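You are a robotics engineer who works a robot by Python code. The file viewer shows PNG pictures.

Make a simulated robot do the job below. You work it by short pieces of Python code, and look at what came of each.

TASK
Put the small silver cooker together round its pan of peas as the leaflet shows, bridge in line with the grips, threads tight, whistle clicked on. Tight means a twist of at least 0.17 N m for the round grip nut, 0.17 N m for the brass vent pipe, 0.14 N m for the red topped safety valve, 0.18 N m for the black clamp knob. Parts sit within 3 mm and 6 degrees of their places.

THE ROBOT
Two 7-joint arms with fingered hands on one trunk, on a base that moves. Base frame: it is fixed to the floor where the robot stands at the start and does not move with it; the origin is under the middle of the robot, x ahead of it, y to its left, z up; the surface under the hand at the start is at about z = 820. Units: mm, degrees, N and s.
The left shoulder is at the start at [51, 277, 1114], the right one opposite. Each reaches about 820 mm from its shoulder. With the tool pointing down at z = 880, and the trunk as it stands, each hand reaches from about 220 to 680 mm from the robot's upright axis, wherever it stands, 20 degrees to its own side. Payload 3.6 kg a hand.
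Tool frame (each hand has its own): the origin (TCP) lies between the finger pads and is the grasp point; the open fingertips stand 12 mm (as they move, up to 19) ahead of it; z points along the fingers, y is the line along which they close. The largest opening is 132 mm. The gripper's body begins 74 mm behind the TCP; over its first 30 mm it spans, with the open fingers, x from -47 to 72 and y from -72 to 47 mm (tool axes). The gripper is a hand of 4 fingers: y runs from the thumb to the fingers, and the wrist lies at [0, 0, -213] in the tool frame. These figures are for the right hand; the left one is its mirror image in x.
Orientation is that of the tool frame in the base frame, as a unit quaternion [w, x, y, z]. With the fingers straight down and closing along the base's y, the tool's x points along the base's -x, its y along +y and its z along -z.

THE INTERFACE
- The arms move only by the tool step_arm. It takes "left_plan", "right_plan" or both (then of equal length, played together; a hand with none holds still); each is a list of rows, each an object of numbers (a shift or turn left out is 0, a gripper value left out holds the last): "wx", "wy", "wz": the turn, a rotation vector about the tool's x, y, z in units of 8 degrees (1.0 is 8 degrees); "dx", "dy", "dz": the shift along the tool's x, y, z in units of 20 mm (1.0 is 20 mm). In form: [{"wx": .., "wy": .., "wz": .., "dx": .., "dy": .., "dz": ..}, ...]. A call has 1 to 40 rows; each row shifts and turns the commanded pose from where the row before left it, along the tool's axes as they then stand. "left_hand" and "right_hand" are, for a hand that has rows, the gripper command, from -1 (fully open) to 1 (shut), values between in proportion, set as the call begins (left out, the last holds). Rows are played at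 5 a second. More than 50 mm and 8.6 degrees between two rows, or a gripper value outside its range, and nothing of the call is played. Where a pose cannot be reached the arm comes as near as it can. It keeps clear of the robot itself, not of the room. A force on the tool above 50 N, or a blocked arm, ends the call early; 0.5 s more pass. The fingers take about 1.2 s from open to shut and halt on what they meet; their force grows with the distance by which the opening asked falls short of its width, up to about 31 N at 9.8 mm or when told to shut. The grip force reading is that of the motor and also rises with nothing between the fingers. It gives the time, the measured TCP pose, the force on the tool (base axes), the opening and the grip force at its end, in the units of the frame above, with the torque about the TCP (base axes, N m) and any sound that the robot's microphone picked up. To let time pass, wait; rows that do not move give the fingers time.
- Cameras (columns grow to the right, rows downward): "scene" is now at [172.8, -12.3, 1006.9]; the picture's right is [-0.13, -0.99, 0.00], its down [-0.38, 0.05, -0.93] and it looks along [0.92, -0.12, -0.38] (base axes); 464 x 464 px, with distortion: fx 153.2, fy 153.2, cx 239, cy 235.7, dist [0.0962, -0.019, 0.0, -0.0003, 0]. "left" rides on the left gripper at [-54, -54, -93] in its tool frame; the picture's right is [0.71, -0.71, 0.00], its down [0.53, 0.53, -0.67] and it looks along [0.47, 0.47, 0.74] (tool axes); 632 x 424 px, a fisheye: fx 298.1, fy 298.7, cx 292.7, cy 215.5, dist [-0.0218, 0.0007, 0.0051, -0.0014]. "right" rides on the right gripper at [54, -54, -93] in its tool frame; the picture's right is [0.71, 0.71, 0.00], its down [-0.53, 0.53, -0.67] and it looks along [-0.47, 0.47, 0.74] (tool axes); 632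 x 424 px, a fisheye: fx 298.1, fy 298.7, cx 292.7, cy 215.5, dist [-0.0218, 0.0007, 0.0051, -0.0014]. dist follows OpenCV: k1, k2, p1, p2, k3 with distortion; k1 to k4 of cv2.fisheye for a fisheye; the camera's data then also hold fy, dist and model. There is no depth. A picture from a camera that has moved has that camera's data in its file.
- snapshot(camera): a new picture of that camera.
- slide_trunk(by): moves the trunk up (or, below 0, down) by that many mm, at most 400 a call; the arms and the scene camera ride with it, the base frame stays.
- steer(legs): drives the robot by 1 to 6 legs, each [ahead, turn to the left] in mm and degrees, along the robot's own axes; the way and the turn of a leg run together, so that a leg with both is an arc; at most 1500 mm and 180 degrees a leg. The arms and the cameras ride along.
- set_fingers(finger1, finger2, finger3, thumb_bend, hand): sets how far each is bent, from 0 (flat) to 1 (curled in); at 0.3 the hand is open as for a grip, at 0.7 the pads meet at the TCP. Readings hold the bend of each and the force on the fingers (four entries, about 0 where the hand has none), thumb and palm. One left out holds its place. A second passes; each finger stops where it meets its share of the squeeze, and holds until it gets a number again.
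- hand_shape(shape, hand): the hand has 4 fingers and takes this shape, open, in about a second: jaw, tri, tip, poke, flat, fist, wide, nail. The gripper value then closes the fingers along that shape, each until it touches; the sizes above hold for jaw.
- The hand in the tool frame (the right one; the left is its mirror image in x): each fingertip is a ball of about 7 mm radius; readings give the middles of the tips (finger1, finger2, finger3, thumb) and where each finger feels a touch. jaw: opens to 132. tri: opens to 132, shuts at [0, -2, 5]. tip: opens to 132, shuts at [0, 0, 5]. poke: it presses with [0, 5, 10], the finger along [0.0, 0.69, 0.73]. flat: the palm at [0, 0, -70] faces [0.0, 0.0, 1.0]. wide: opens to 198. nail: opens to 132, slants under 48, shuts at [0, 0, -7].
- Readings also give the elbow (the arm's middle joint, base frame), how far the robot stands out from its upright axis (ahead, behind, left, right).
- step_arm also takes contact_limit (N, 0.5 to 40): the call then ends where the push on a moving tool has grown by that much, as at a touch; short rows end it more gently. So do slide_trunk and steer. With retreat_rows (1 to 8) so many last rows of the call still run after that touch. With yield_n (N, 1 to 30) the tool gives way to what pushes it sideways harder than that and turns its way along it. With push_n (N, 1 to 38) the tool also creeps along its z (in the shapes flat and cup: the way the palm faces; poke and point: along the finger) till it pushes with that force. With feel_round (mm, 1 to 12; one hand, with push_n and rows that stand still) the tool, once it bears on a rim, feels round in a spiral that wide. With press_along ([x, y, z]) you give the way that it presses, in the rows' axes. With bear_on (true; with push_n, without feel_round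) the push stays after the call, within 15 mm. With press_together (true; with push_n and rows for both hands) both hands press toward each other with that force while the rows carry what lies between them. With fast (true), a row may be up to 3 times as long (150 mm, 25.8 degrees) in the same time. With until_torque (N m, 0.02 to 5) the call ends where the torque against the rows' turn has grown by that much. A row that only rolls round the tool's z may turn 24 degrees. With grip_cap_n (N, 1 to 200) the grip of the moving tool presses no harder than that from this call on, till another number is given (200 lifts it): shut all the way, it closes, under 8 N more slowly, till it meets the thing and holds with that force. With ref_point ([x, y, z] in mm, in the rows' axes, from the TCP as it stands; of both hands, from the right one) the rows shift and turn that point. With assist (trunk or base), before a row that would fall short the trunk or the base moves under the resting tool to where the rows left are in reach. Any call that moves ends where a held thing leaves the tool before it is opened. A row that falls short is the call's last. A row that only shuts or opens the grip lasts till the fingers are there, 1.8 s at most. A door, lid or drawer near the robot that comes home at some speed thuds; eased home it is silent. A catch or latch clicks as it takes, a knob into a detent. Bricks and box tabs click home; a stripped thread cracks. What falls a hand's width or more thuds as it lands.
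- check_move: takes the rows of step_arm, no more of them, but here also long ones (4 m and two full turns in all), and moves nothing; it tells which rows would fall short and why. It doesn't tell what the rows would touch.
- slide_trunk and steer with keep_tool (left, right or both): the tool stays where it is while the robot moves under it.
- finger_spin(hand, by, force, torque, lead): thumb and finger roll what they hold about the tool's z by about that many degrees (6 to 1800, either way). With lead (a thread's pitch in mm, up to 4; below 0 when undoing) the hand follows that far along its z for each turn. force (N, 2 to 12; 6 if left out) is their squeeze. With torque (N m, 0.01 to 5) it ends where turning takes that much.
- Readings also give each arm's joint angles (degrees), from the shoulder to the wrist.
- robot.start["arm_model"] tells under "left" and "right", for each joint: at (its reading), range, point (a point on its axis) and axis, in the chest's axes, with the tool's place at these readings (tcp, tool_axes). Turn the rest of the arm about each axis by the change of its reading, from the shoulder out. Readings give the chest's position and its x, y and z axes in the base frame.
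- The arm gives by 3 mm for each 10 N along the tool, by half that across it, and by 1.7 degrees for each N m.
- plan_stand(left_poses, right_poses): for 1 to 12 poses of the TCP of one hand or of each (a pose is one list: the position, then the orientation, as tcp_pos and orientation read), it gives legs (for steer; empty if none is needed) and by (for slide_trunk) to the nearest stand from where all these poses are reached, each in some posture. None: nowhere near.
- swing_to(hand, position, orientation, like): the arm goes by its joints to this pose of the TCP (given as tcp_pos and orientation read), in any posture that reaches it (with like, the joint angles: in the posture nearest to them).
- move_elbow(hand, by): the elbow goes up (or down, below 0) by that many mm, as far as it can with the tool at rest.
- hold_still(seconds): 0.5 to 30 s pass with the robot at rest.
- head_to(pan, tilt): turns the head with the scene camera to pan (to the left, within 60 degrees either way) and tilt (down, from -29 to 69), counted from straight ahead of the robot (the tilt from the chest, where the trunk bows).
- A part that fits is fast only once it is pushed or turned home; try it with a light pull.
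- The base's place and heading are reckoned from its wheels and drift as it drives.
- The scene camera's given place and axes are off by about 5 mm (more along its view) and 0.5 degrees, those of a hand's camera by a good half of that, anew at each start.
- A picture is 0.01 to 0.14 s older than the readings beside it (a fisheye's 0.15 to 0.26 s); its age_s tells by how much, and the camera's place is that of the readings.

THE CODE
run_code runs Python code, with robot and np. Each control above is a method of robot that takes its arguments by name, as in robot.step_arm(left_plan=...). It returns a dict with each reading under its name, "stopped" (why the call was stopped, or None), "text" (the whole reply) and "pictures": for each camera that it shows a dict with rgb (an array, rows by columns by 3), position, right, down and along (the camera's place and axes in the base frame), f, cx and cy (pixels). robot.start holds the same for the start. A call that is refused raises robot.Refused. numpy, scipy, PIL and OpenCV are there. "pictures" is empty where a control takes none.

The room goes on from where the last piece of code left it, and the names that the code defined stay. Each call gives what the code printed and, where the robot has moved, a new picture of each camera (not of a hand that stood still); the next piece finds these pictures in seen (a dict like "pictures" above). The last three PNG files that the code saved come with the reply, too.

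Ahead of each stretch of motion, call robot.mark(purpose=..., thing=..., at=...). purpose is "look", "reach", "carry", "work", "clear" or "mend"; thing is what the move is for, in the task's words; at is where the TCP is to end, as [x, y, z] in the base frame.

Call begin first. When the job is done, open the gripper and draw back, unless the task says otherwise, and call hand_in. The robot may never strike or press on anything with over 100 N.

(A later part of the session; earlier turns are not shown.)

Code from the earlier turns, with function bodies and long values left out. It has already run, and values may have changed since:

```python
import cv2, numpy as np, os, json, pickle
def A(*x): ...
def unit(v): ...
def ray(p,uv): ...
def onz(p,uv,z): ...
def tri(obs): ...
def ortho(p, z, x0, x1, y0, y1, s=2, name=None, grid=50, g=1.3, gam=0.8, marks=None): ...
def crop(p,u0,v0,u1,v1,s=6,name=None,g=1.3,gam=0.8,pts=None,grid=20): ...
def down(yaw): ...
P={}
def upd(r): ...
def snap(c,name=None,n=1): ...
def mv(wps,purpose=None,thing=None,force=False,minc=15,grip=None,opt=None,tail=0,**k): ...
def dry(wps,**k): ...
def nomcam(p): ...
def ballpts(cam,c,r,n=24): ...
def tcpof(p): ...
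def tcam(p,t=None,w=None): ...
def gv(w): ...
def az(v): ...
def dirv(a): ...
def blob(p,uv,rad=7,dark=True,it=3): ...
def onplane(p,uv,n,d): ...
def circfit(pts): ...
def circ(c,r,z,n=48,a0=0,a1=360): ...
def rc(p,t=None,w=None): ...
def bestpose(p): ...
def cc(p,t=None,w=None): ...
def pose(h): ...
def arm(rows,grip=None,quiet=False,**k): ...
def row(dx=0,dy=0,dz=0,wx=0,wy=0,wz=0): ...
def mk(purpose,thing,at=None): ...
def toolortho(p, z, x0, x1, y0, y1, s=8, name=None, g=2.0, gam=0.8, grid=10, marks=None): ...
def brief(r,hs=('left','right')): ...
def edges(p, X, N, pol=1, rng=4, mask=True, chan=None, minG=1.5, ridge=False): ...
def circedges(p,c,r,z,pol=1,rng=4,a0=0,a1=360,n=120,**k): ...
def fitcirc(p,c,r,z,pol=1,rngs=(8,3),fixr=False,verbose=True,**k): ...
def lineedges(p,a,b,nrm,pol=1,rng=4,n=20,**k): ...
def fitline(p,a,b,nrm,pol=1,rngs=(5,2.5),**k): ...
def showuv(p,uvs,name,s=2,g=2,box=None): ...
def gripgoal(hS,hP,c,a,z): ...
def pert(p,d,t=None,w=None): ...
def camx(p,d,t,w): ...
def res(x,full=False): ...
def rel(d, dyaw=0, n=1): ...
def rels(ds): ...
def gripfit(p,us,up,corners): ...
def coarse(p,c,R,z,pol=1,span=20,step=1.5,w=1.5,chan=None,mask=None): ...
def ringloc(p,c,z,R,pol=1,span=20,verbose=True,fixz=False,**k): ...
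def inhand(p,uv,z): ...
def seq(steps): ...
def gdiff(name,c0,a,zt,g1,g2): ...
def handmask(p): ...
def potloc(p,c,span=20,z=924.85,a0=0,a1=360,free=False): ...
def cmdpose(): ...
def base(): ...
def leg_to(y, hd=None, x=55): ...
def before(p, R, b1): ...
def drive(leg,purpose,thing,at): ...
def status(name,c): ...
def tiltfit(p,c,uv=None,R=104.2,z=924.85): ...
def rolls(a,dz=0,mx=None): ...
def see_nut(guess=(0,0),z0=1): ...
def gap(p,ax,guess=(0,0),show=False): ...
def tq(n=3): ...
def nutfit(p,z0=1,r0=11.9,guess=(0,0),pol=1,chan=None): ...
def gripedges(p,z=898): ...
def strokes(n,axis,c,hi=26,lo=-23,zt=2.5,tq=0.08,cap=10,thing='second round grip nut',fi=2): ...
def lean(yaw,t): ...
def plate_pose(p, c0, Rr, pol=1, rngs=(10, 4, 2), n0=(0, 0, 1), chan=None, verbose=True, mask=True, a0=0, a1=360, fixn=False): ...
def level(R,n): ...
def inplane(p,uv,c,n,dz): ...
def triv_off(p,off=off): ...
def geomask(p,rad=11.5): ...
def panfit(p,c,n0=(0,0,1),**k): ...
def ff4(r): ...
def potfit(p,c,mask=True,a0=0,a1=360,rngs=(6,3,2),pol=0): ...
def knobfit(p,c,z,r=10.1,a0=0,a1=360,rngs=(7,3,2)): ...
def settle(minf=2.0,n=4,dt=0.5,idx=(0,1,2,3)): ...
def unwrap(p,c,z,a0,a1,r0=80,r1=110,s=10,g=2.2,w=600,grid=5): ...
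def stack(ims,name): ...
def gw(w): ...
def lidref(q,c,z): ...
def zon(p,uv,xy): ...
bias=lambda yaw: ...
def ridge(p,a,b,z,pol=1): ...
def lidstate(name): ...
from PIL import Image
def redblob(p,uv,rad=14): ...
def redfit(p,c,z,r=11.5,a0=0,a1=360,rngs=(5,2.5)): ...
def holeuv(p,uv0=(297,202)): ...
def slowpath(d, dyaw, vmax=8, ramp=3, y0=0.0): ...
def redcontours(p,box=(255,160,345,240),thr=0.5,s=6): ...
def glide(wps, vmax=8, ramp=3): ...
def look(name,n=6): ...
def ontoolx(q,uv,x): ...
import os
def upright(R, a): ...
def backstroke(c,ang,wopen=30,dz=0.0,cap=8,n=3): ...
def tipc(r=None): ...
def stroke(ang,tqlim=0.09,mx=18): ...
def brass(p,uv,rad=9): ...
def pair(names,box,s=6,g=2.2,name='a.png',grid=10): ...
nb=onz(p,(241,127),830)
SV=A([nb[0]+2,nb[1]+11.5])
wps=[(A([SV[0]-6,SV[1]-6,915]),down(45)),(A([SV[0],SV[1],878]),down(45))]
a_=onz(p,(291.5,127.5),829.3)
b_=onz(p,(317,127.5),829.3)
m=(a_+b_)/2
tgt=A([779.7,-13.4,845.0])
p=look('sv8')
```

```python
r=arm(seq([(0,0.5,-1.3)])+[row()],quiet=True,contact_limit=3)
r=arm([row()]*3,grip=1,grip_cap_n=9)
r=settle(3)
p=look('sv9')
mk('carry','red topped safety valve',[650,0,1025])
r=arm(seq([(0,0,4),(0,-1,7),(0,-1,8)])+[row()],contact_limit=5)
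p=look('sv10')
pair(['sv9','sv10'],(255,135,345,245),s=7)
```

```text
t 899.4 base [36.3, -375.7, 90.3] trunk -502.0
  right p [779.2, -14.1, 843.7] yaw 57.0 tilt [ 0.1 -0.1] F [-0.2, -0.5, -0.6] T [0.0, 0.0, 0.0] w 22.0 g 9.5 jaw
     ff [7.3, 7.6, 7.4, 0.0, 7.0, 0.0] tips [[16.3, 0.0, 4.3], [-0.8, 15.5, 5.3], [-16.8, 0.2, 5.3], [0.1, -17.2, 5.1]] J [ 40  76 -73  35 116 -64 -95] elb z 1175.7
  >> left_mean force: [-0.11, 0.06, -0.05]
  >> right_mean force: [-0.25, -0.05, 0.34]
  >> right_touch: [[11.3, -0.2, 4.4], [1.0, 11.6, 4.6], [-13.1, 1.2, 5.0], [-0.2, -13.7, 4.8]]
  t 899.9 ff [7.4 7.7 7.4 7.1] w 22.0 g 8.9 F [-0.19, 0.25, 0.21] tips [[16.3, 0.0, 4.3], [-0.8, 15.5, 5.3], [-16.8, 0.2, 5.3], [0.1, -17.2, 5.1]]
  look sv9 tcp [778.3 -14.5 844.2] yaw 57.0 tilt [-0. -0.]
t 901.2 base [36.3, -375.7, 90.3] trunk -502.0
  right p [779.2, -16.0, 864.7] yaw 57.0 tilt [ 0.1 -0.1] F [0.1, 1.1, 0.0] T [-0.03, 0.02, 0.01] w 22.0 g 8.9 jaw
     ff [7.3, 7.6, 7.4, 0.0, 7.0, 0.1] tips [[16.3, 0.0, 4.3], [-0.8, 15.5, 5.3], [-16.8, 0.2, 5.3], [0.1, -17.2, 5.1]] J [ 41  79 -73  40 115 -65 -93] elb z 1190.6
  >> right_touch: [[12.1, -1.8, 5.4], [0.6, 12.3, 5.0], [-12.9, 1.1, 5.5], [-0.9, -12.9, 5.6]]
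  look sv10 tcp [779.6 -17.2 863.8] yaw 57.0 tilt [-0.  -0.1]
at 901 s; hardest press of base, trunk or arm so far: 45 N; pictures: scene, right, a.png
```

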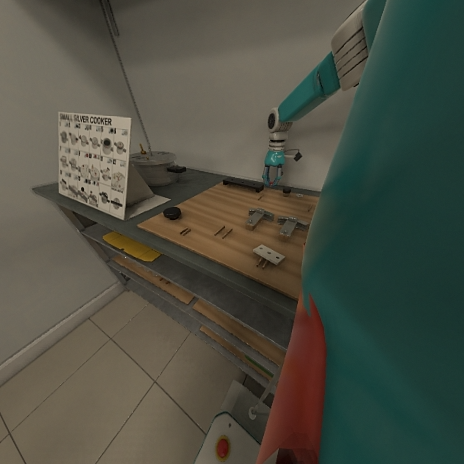

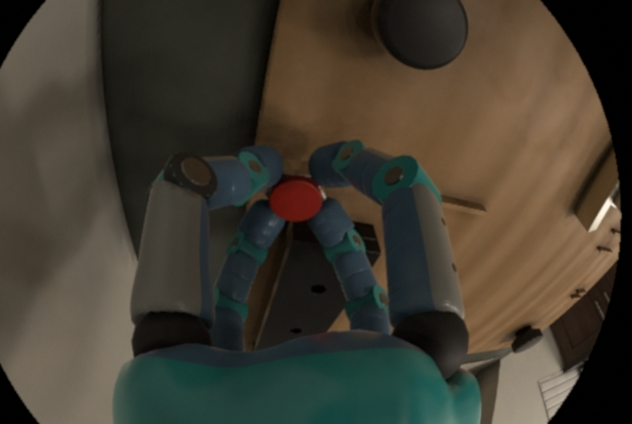

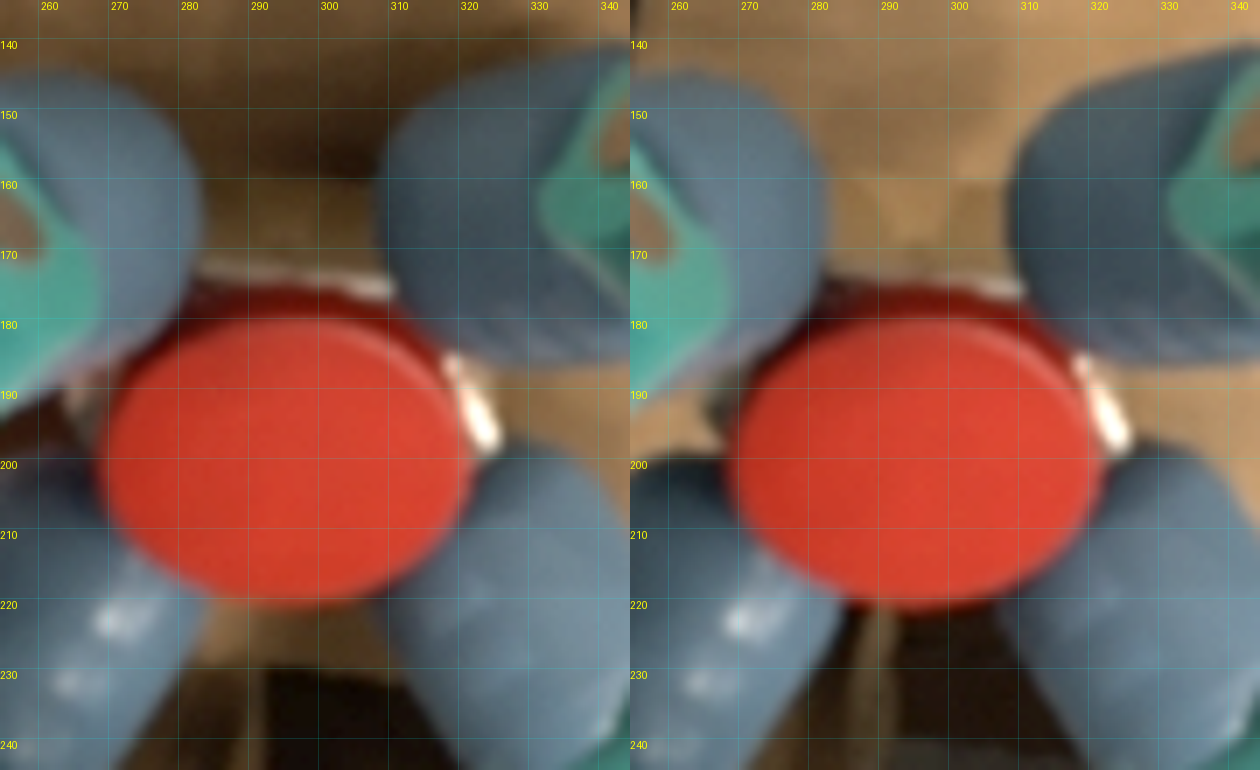

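```python
wps=[(A([765,-18,905]),down(62)),(A([640,-25,1008]),down(132))]
dry(wps)
mk('carry','red topped safety valve',[640,-25,1008])
r=arm(glide(wps,vmax=18,ramp=2))
if not r['stopped']:
    leg,b1=leg_to(135,x=38); print(leg,b1)
    r=drive(leg,'carry','red topped safety valve',[640,485,1008])
    r=upd(robot.hold_still(seconds=0.5))
    p=look('sv11')
    crop(p,0,0,632,424,s=2,name='a.png',g=1.6,grid=100)
    c,n=plate_pose(p,A([638,556,935]),108.1,pol=0,mask=geomask(p),fixn=True,rngs=(16,6,2))
```

```text
clear: shelf 117 leaflet arm 288 hand 250 | elbow z 1206..1310 end [ 617. -299. 1311.] J [  48.  106.  -66.   95.  105.  -70. -131.] err 0.0
every row is in reach
t 904.3 base [36.3, -375.7, 90.3] trunk -502.0
  right p [639.0, -26.1, 1010.0] yaw 131.9 tilt [0.1 0.3] F [0.5, 0.6, -0.5] T [0.04, 0.01, -0.04] w 22.4 g 8.2 jaw
     ff [7.2, 7.7, 7.5, 0.1, 7.5, 0.0] tips [[16.3, 0.0, 4.3], [-0.8, 15.5, 5.3], [-16.8, 0.2, 5.3], [0.1, -17.2, 5.1]] J [  47  107  -66   96  106  -70 -131] elb z 1313.2
  >> right_touch: [[12.3, -0.9, 5.1], [1.9, 11.8, 5.2], [-13.1, 1.2, 5.6], [-1.4, -12.8, 4.7]]
[510.7, -0.9814468980289348] [ 38.   135.    89.32]
t 907.8 base [41.9, 133.2, 88.4] trunk -503.0
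  right p [657.1, 455.9, 1009.4] yaw 129.9 tilt [0.  0.4] F [-0.1, 0.0, -0.6] T [0.01, 0.01, -0.02] w 22.4 g 9.5 jaw
     ff [7.3, 7.6, 7.6, 0.0, 7.4, 0.1] tips [[16.3, 0.0, 4.3], [-0.8, 15.5, 5.3], [-16.8, 0.2, 5.3], [0.1, -17.2, 5.1]] J [  47  107  -66   96  106  -70 -131] elb z 1313.8
  >> right_touch: [[11.0, -0.8, 5.0], [1.4, 11.7, 5.2], [-13.1, 1.0, 4.8], [-1.0, -12.9, 5.1]]
  look sv11 tcp [ 656.8  457.  1008.7] yaw 130.0 tilt [-0.   0.4]
  disc centre [628.49 555.25 935.81] tilt [ 0. -0.] n 93 med 0.12 | in tool [-93.11 -41.14  73.55]
at 908 s; hardest press of base, trunk or arm so far: 45 N; pictures: scene, right, left, a.png
```

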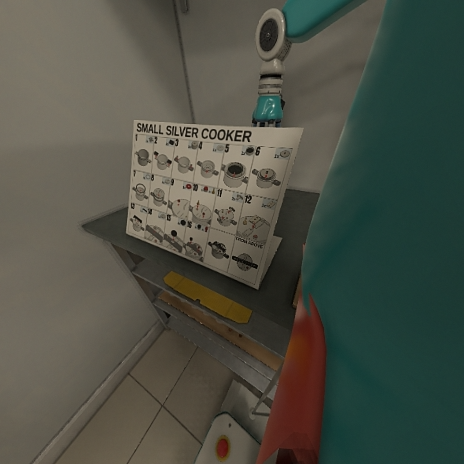

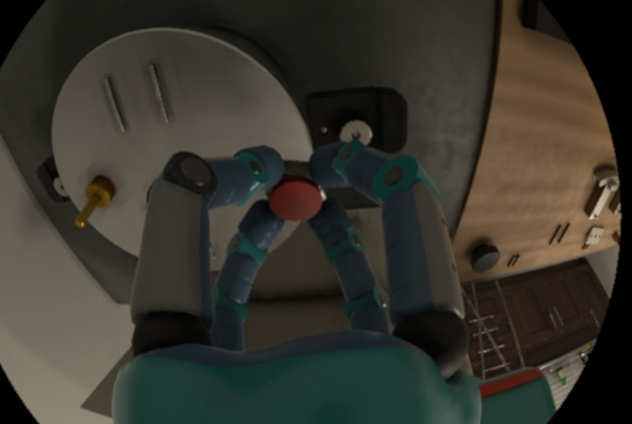

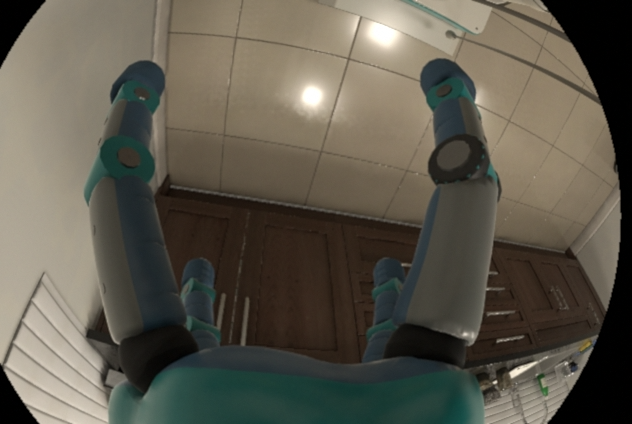

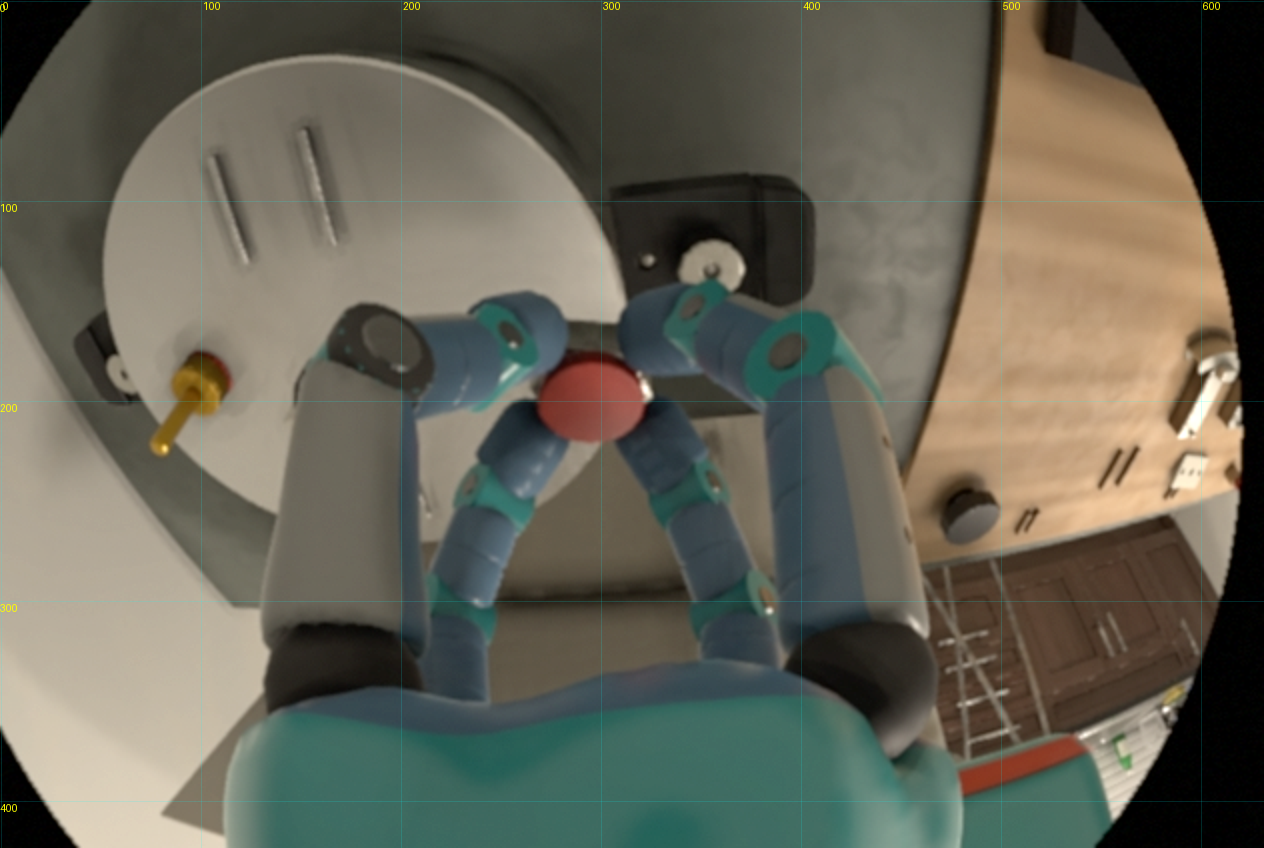

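```python
p=P['sv11']
n2=onz(p,(355.8,134),c[2]-23.5); n1=onz(p,(62,187),c[2]-23.5); print('nuts',n1,n2,az(n1-n2),np.linalg.norm(n1-n2),(n1+n2)/2)
vp=onz(p,(98.5,192.7),c[2]+10.8); print('vent',vp,az(vp-c))
r1=[onz(p,uv,c[2]+1.5) for uv in [(106,78),(123.5,130),(152,64),(166.5,121)]]; print(r1,az(r1[0]-r1[1]),az(r1[2]-r1[3]))
print('panel foot',[onz(p,uv,825) for uv in [(255,300),(330,297)]],'plate edge',onz(p,(370,208),825))
print('top corner',[onz(p,(80.5,407),z) for z in (1085,1092)], ray(p,(80.5,407)),p['position'])
ps=snap('scene','s13',4)
crop(ps,110,90,330,310,s=5,name='a.png',g=1.3,grid=20)
```

```text
nuts [621.96 695.78 912.31] [638.11 415.41 912.31] 93.29725455478939 280.82937634191666 [630.03 555.59 912.31]
vent [631.07 613.41 946.61] 87.46175648420959
[array([712.37, 572.83, 937.31]), array([673.3 , 572.8 , 937.31]), array([712.1 , 537.25, 937.31]), array([673.13, 538.11, 937.31])] 0.031779774651696624 -1.273227912137806
panel foot [array([293.18, 558.31, 825.  ]), array([292.49, 426.8 , 825.  ])] plate edge [490.62 376.77 825.  ]
top corner [array([ 442.76,  724.03, 1085.  ]), array([ 551.54,  622.44, 1092.  ])] [-0.73  0.68 -0.05] [ 734.55  451.52 1103.78]
at 908 s; hardest press of base, trunk or arm so far: 45 N; pictures: a.png
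```

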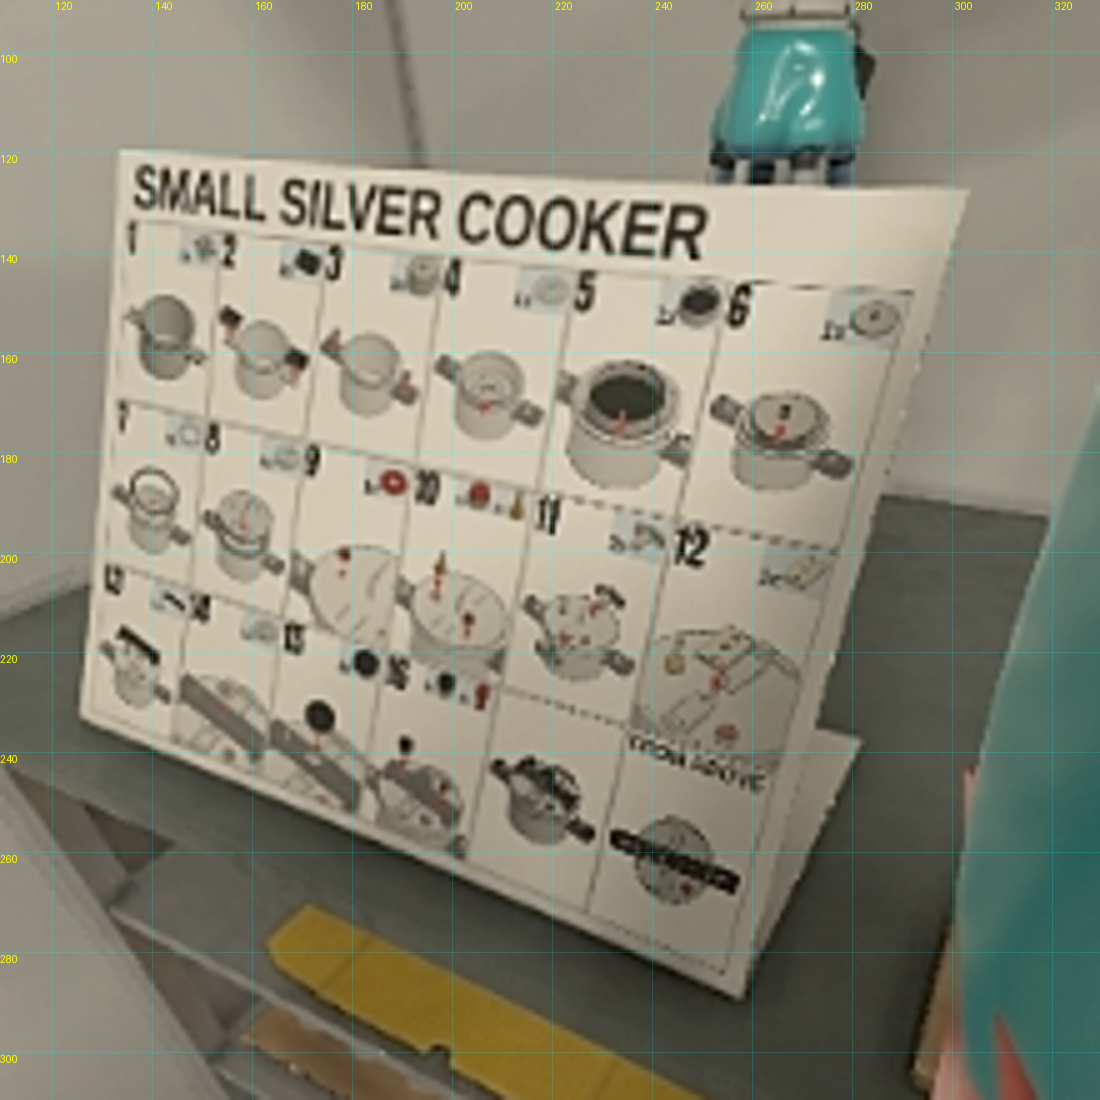

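```python
ps=P['s13']
T=tri([(P['sv11'],(80.5,407)),(ps,(133.3,119.6))]); print(T)
print('near top',onz(ps,(303,127.3),T[0][2]),'bottom corners',onz(ps,(258.5,289.5),822),onz(ps,(125,233),822),'plate rear',onz(ps,(282,238),823))
VN=c+81.4*dirv(89.2+134.6); print(VN)
dry([(A([600,490,1000]),down(130)),(A([VN[0],VN[1],985]),down(130)),(A([VN[0],VN[1],950]),down(130))])
```

```text
(array([ 441.35,  725.42, 1086.54]), [1.22, 0.91])
near top [ 503.92  317.49 1086.54] bottom corners [307.67 302.25 822.  ] [297.28 734.36 822.  ] plate rear [500.42 307.36 823.  ]
[569.74 498.91 935.81]
clear: shelf 118 leaflet arm 11 hand 19 | elbow z 1266..1309 end [ 626.  235. 1267.] J [  48.   94.  -66.  102.   94.  -68. -112.] err 0.0
every row is in reach
at 908 s; hardest press of base, trunk or arm so far: 45 N; pictures: scene
```

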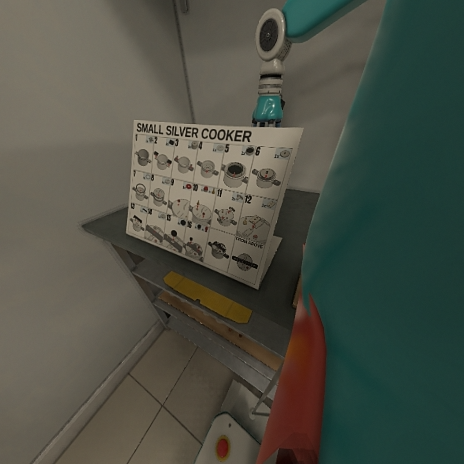

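```python
o=ps['position']; d=ray(ps,(303,127.3)); q=o+d*(294-o[1])/d[1]; print('near top corner at y=294',q)
HS=A([-0.3,-0.3,14.5]); Rt=down(140)
tgt=A([VN[0],VN[1],c[2]+9+27])-Rt@HS
mk('carry','red topped safety valve',tgt)
if q[0]<475:
    r=arm(glide([(A([595,490,1000]),down(137)),(tgt,Rt)],vmax=14,ramp=2)+[row()]*2)
    p=look('sv12')
    crop(p,240,90,360,240,s=7,name='a.png',g=1.8,grid=10)
    c,n=plate_pose(p,c,108.1,pol=0,mask=geomask(p),fixn=True)
```

```text
near top corner at y=294 [ 373.82  294.   1095.37]
t 911.2 base [41.9, 133.1, 88.4] trunk -503.0
  right p [571.9, 499.6, 986.4] yaw 139.9 tilt [ 0.1 -0. ] F [0.4, -0.2, -0.7] T [-0.01, 0.01, -0.02] w 22.3 g 9.0 jaw
     ff [7.6, 7.6, 8.1, 0.1, 7.7, 0.0] tips [[16.3, 0.0, 4.3], [-0.8, 15.5, 5.3], [-17.1, 0.6, 4.3], [0.1, -17.2, 5.1]] J [  50   96  -63  103   97  -73 -122] elb z 1281.1
  >> left_mean force: [-0.2, -0.06, 0.07]
  >> right_mean force: [-0.14, 0.14, -0.1]
  >> right_touch: [[11.7, -1.2, 5.4], [1.3, 11.2, 5.2], [-12.3, 1.1, 3.9], [-1.2, -12.7, 4.9]]
  look sv12 tcp [571.3 499.7 986.5] yaw 139.9 tilt [ 0.1 -0. ]
  disc centre [628.96 557.4  935.11] tilt [ 0. -0.] n 48 med 0.09 | in tool [  6.8  -81.22  51.55]
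at 911 s; hardest press of base, trunk or arm so far: 45 N; pictures: scene, right, a.png
```

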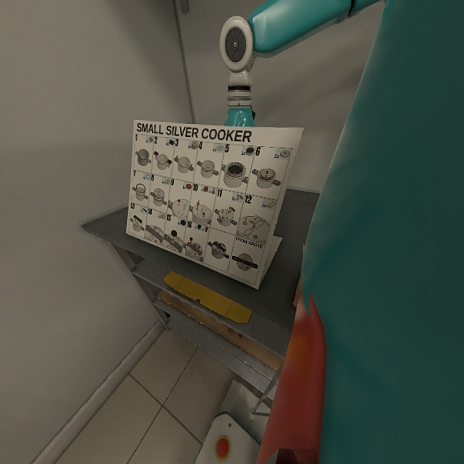

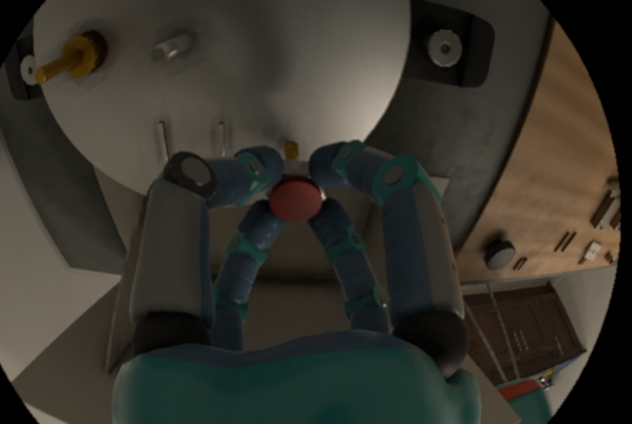

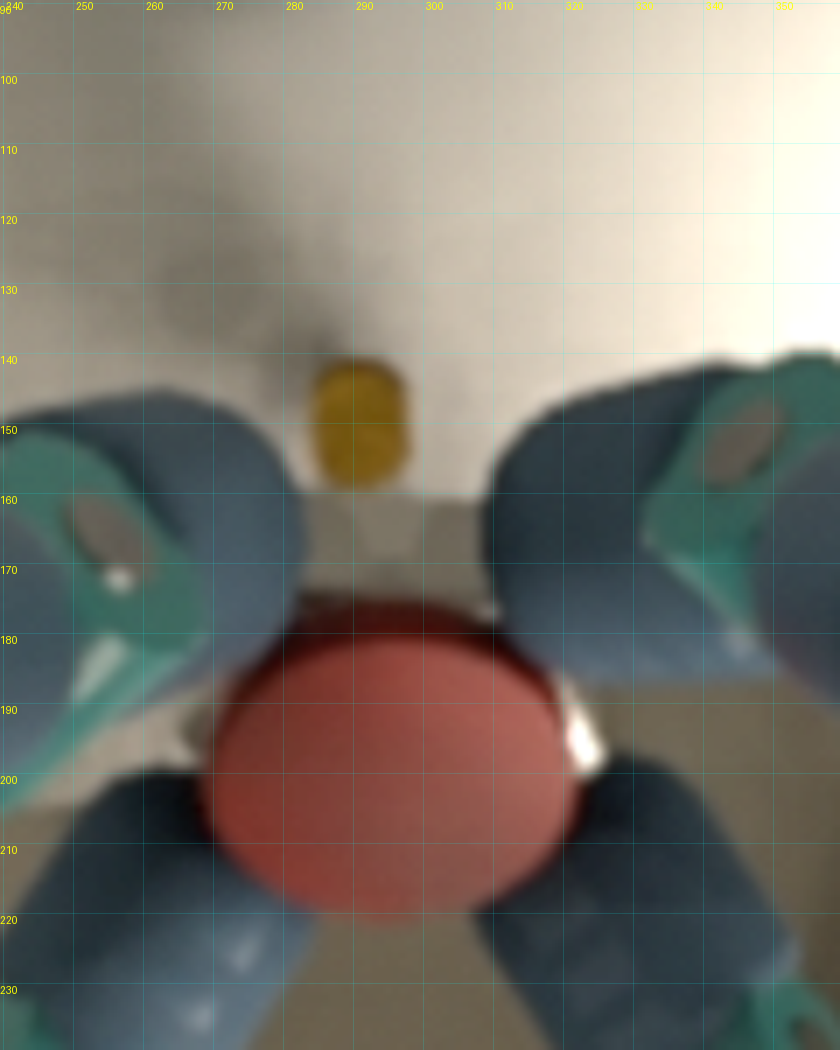

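```python
p=P['sv12']
nb=onz(p,(291,140.7),c[2]); N1=nb[:2]+3.85*unit(nb[:2]-p['position'][:2]); print(N1, onz(p,(291.3,154),c[2]+9))
for z in (-1,0,1):
    q=np.array([inhand(p,uv,z) for uv in [(268,202),(322.3,202),(295,181),(295,221.5),(276,187.5),(314,187),(276,216.5),(314,216.3)]]); print(z,circfit(q[:,:2]))
e=[inhand(p,uv,14.5) for uv in [(284,159.8),(307,161.5)]]; print(e)
t=unit((e[1]-e[0])[:2]); nrm=A([t[1],-t[0]]); print('flat dist from axis',abs(e[0][:2]@nrm))
print('nipple in tool',p['tR'].T@(A([N1[0],N1[1],c[2]+9])-p['tp']))
```

```text
[569.25 502.07] [569.78 501.92 944.11]
-1 (array([ 0.02, -1.1 , 10.89]), np.float64(0.20479079120201793))
0 (array([-0.55, -0.51, 11.  ]), np.float64(0.20696702105181958))
1 (array([-1.12,  0.08, 11.12]), np.float64(0.209143250901619))
[array([  4.5 , -12.18,  14.5 ]), array([10.86, -4.61, 14.5 ])]
flat dist from axis 11.28004473199556
nipple in tool [-3.21 -0.45 42.43]
at 911 s; hardest press of base, trunk or arm so far: 45 N; pictures: none, as the robot has not moved
```

```python
HS=A([-0.55,-0.5,14.5]); NIP=A([569.5,502.0,c[2]+9]); C6=c.copy()
p0,R0=p['tp'],p['tR']; pm,Rm=pose('right')
tgt=NIP+A([0,0,3.5])-R0@HS
mk('carry','red topped safety valve',tgt)
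r=arm(glide([(tgt+(pm-p0),Rm)],vmax=7,ramp=2)+[row()]*2,contact_limit=2.5)
p=look('sv13')
c,n=plate_pose(p,C6,108.1,pol=0,mask=geomask(p),fixn=True)
print('bore',p['tp']+p['tR']@HS,'nipple by lid',NIP+c-C6)
ims=[]
for nm,cz in [('sv12',C6[2]),('sv13',c[2])]:
    ortho(P[nm],cz+1.5,530,650,470,600,s=5,name='t.png',grid=10,g=2); ims.append(Image.open('t.png').copy())
Wd=Image.new('RGB',(1300,600))
for i,im in enumerate(ims): Wd.paste(im,(650*i,0))
Wd.save('a.png'); os.remove('t.png')
```

```text
t 913.4 base [41.9, 133.1, 88.4] trunk -503.0
  right p [567.8, 500.6, 962.1] yaw 139.9 tilt [ 0.2 -0.1] F [-0.2, 0.2, -0.5] T [-0.01, 0.0, 0.02] w 22.3 g 8.8 jaw
     ff [7.3, 7.7, 7.6, 0.0, 7.7, 0.1] tips [[16.3, 0.0, 4.3], [-0.8, 15.5, 5.3], [-17.1, 0.6, 4.3], [0.1, -17.2, 5.1]] J [  49   94  -64  102   94  -71 -121] elb z 1271.7
  >> left_mean force: [-0.03, 0.02, -0.21]
  >> right_mean force: [0.43, 0.07, -0.61]
  >> right_touch: [[11.7, -1.0, 4.6], [2.0, 12.2, 5.7], [-13.3, 0.9, 4.4], [-1.1, -13.3, 5.1]]
  look sv13 tcp [567.4 501.  961.9] yaw 140.0 tilt [ 0.2 -0. ]
  disc centre [628.55 557.95 935.4 ] tilt [0. 0.] n 41 med 0.09 | in tool [ 10.1  -82.87  26.61]
bore [567.36 501.75 947.35] nipple by lid [569.09 502.55 944.4 ]
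at 913 s; hardest press of base, trunk or arm so far: 45 N; pictures: scene, right, a.png
```

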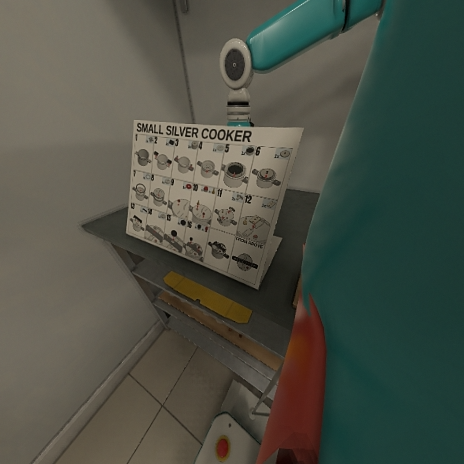

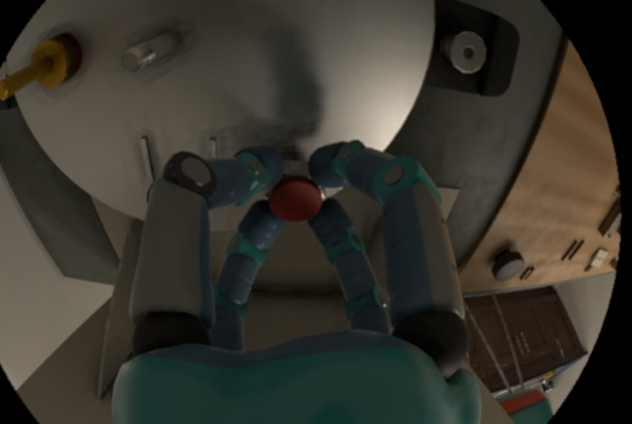

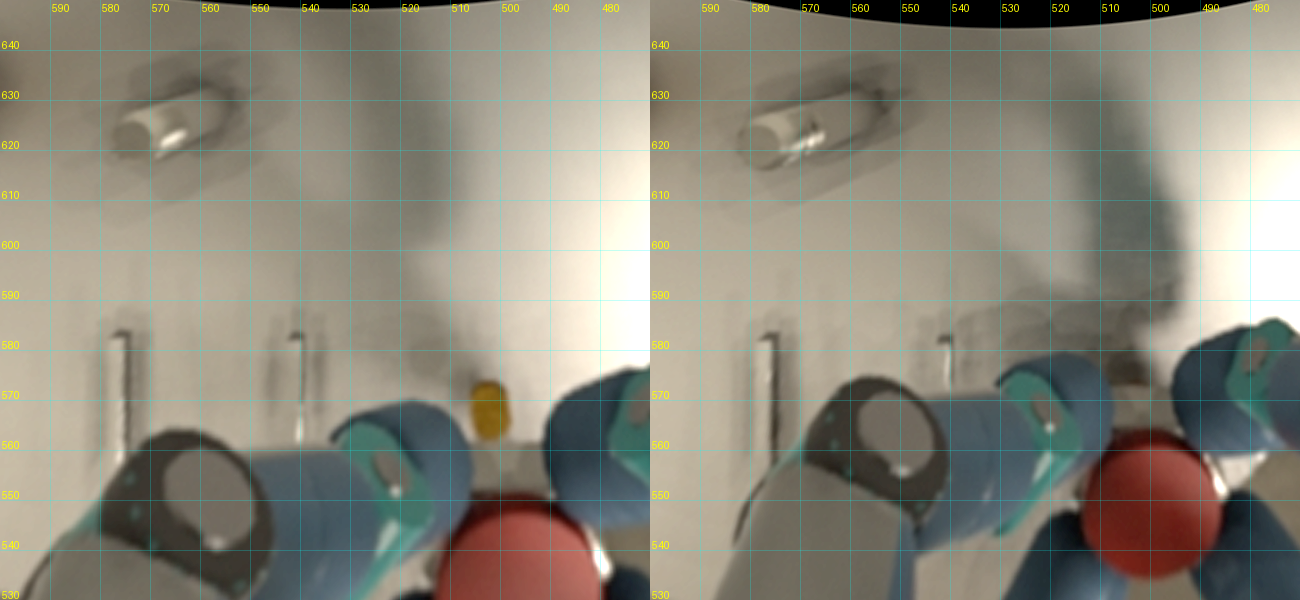

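```python
r=arm(seq([(0.8,0.4,-0.5),(0.7,0.3,-0.7)])+[row()]*2,contact_limit=2.5,quiet=True)
p=look('sv14')
c,n=plate_pose(p,C6,108.1,pol=0,mask=geomask(p),fixn=True)
e=(NIP+c-C6)-(p['tp']+p['tR']@HS); print('err',e)
if np.linalg.norm(e[:2])<1.0:
    r=arm(seq([(e[0]*0.7,e[1]*0.7,-1)]+[(0,0,-1)]*9),contact_limit=2.5)
    r=upd(robot.hold_still(seconds=0.5)); brief(r,'right')
    p=look('sv15'); c,n=plate_pose(p,C6,108.1,pol=0,mask=geomask(p),fixn=True)
    pair(['sv14','sv15'],(255,135,345,235),s=7)
```

```text
look sv14 tcp [569.4 500.8 960.9] yaw 139.9 tilt [ 0.2 -0. ]
  disc centre [628.99 557.52 935.13] tilt [0. 0.] n 42 med 0.08 | in tool [  9.   -81.66  25.92]
err [ 0.14  0.56 -2.24]
t 916.2 base [41.9, 133.1, 88.4] trunk -503.0
  right p [570.3, 502.0, 956.9] yaw 139.9 tilt [ 0.2 -0.1] F [0.0, -0.4, 2.3] T [-0.02, -0.01, 0.0] w 22.3 g 8.7 jaw
     ff [7.6, 8.1, 7.0, 0.1, 7.8, 0.0] tips [[16.3, 0.0, 4.3], [-0.8, 15.5, 5.3], [-17.1, 0.6, 4.3], [0.1, -17.2, 5.1]] J [  48   94  -64  102   94  -70 -122] elb z 1267.1
  >> right_touch: [[12.1, -1.0, 4.6], [1.4, 11.4, 5.6], [-13.2, 0.7, 4.5], [-0.8, -12.9, 4.6]]
  >> stopped in row 5 (right hand): the force on the tool changed by as much as was asked; the commanded pose now lies on the row's line, as far along as the tool got
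t 916.7 base [41.9, 133.1, 88.4] trunk -503.0
  right p [570.3, 502.0, 956.9] yaw 139.9 tilt [ 0.2 -0.1] F [1.4, -0.9, 2.8] T [-0.03, -0.01, 0.0] w 22.3 g 9.3 jaw
     ff [7.6, 8.1, 6.9, 0.0, 7.8, 0.0] tips [[16.3, 0.0, 4.3], [-0.8, 15.5, 5.3], [-17.1, 0.6, 4.3], [0.1, -17.2, 5.1]] J [  48   94  -64  102   94  -70 -122] elb z 1267.1
  >> left_mean force: [0.07, -0.07, 0.19]
  >> right_mean force: [0.68, -0.32, 2.07]
  >> right_touch: [[12.2, -0.5, 5.8], [1.6, 10.9, 4.8], [-12.5, 1.0, 4.4], [-1.0, -13.5, 4.9]]
  look sv15 tcp [570.5 501.4 958.4] yaw 139.9 tilt [ 0.1 -0. ]
  disc centre [628.64 557.61 934.94] tilt [ 0. -0.] n 43 med 0.09 | in tool [  8.21 -80.47  23.62]
at 917 s; hardest press of base, trunk or arm so far: 45 N; pictures: scene, right, a.png
```

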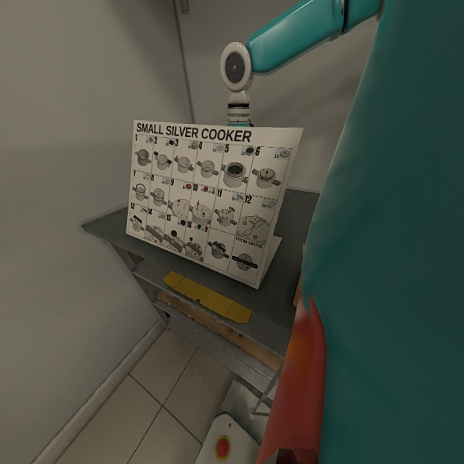

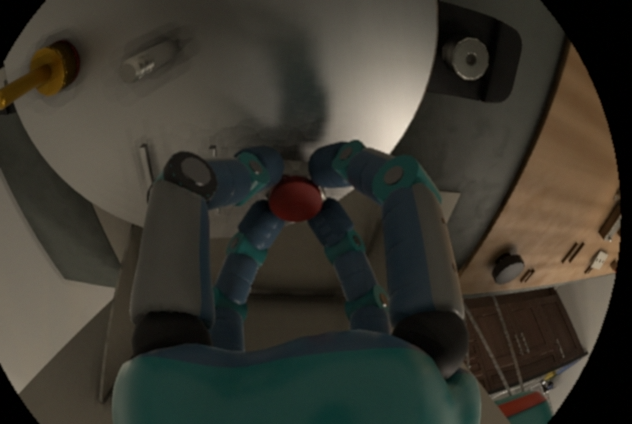

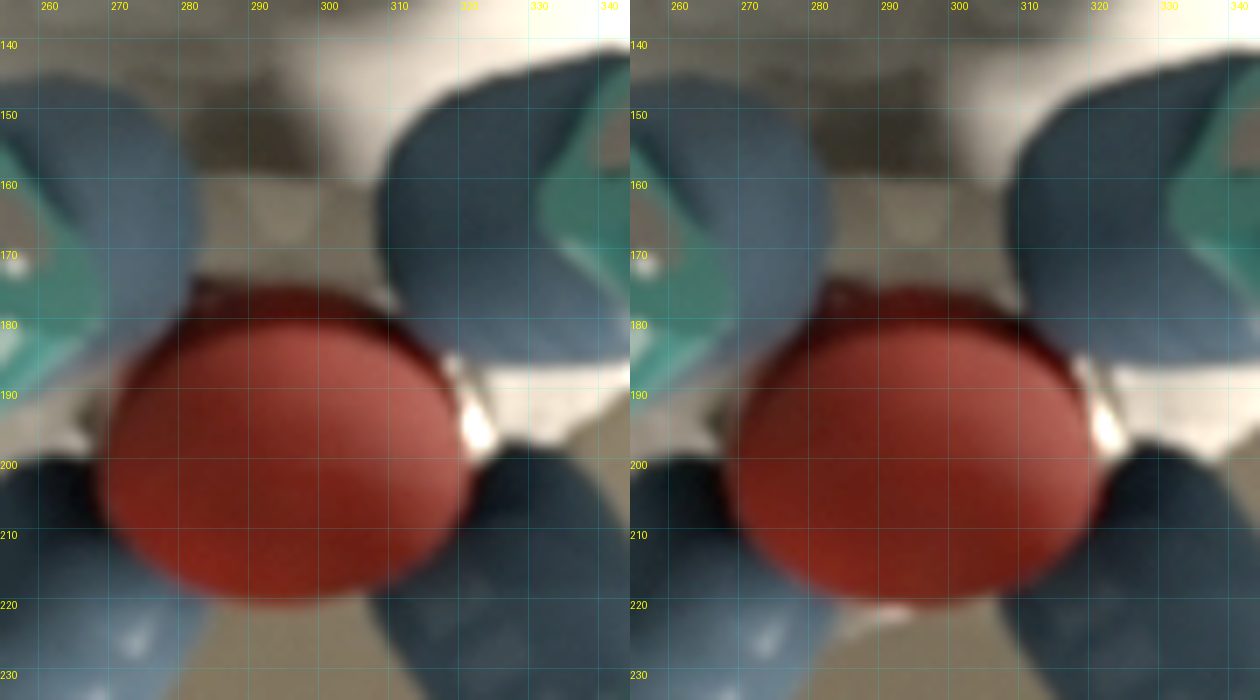

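```python
r=arm(seq([(-0.4,0.05,0)]*4)+[row()]*6,push_n=2.5)
p=look('sv16'); c,n=plate_pose(p,C6,108.1,pol=0,mask=geomask(p),fixn=True)
e=(NIP+c-C6)-(p['tp']+p['tR']@HS); print('err',e)
pair(['sv15','sv16'],(255,135,345,235),s=7)
```

```text
t 919.2 base [41.9, 133.1, 88.3] trunk -503.0
  right p [569.5, 501.1, 953.5] yaw 139.9 tilt [ 0.1 -0. ] F [-0.6, 0.8, 0.1] T [-0.02, 0.02, 0.02] w 22.3 g 8.8 jaw
     ff [7.3, 8.2, 7.0, 0.0, 7.9, 0.0] tips [[16.3, 0.0, 4.3], [-0.8, 15.5, 5.3], [-17.1, 0.6, 4.3], [0.1, -17.2, 5.1]] J [  48   94  -64  102   94  -70 -122] elb z 1264.6
  >> left_mean force: [0.1, 0.1, 0.08]
  >> right_mean force: [-0.29, -0.14, -0.05]
  >> right_touch: [[11.5, -1.1, 5.1], [1.1, 12.4, 4.9], [-13.3, 1.2, 2.5], [-1.6, -12.1, 5.0]]
  look sv16 tcp [569.  501.4 953.8] yaw 139.9 tilt [0.1 0. ]
  disc centre [629.11 557.55 933.94] tilt [0. 0.] n 42 med 0.08 | in tool [  9.73 -81.59  20.  ]
err [ 0.68 -0.02  3.63]
at 919 s; hardest press of base, trunk or arm so far: 45 N; pictures: scene, right, a.png
```

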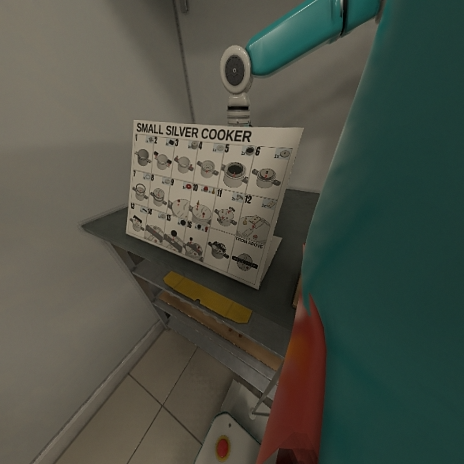

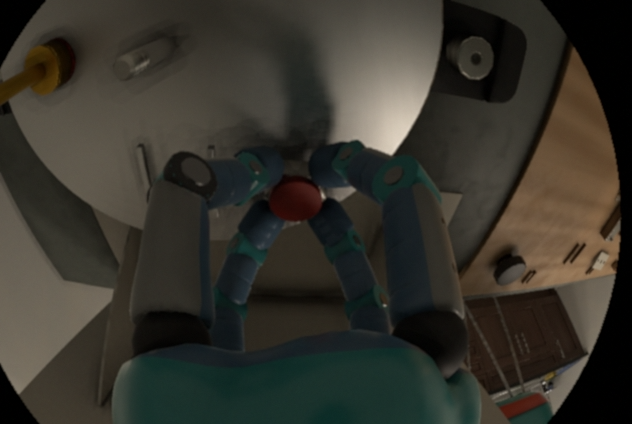

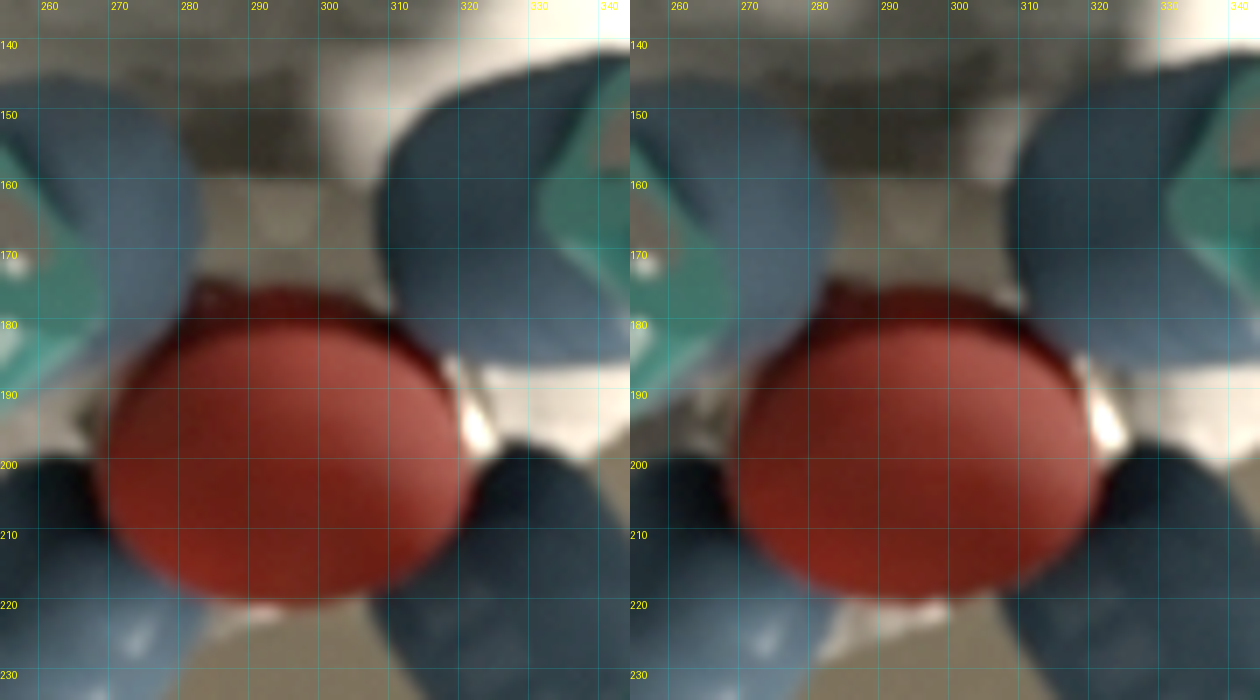

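```python
mk('work','red topped safety valve',[569.5,501.3,951.5])
r=arm(seq([(0,0,-1)]*4),contact_limit=2.0)
r=upd(robot.hold_still(seconds=0.5)); print(r['right_mean force'])
p=look('sv17'); c,n=plate_pose(p,C6,108.1,pol=0,mask=geomask(p),fixn=True)
if r['right_mean force'][2]>0.7:
    r=stroke(265,mx=15,tqlim=0.1)
    r=upd(robot.hold_still(seconds=0.5)); print(r['right_mean force'],r['right_torque'])
    p=look('sv18'); c,n=plate_pose(p,C6,108.1,pol=0,mask=geomask(p),fixn=True)
    pair(['sv17','sv18'],(255,135,345,235),s=7)
```

```text
t 920.4 base [41.9, 133.1, 88.3] trunk -503.0
  right p [570.2, 502.1, 951.6] yaw 139.9 tilt [ 0.2 -0.1] F [-0.5, -1.6, 0.5] T [-0.01, 0.01, -0.03] w 22.3 g 9.3 jaw
     ff [7.9, 8.5, 6.7, 0.0, 7.7, 0.1] tips [[16.3, 0.0, 4.3], [-0.8, 15.5, 5.3], [-17.1, 0.6, 4.3], [0.1, -17.3, 3.9]] J [  48   93  -64  101   94  -70 -121] elb z 1264.1
  >> right_touch: [[12.4, -1.4, 5.0], [0.9, 12.6, 4.8], [-12.8, 0.9, 3.9], [-1.1, -13.1, 3.8]]
  >> stopped in row 3 (right hand): the force on the tool changed by as much as was asked; the commanded pose now lies on the row's line, as far along as the tool got
[-0.48, -1.74, 1.93]
  look sv17 tcp [569.5 502.5 952.2] yaw 139.9 tilt [ 0.2 -0. ]
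  disc centre [629.68 558.79 934.78] tilt [0. 0.] n 41 med 0.09 | in tool [  9.71 -81.83  17.57]
t 925.2 base [41.9, 133.1, 88.3] trunk -503.0
  right p [570.4, 500.9, 951.5] yaw -125.0 tilt [ 0.  -0.3] F [-1.3, 0.8, -0.3] T [-0.01, -0.02, 0.03] w 22.4 g 9.1 jaw
     ff [6.5, 7.6, 7.1, 0.0, 8.6, 0.1] tips [[16.3, 0.0, 4.3], [-0.8, 15.5, 5.3], [-17.1, 0.6, 4.3], [0.1, -17.3, 3.9]] J [ 48  93 -64 101  94 -70 143] elb z 1264.1
  >> right_touch: [[12.4, -0.9, 5.0], [1.3, 12.9, 4.8], [-13.6, 1.0, 3.2], [-1.2, -12.9, 3.9]]
[-1.64, 0.85, -0.32] [0.02, -0.01, 0.04]
  look sv18 tcp [571.  500.7 951.1] yaw -124.9 tilt [ 0.1 -0.3]
  disc centre [628.79 557.34 934.24] tilt [ 0. -0.] n 37 med 0.08 | in tool [79.63 14.95 16.65]
at 926 s; hardest press of base, trunk or arm so far: 45 N; pictures: scene, right, a.png
```

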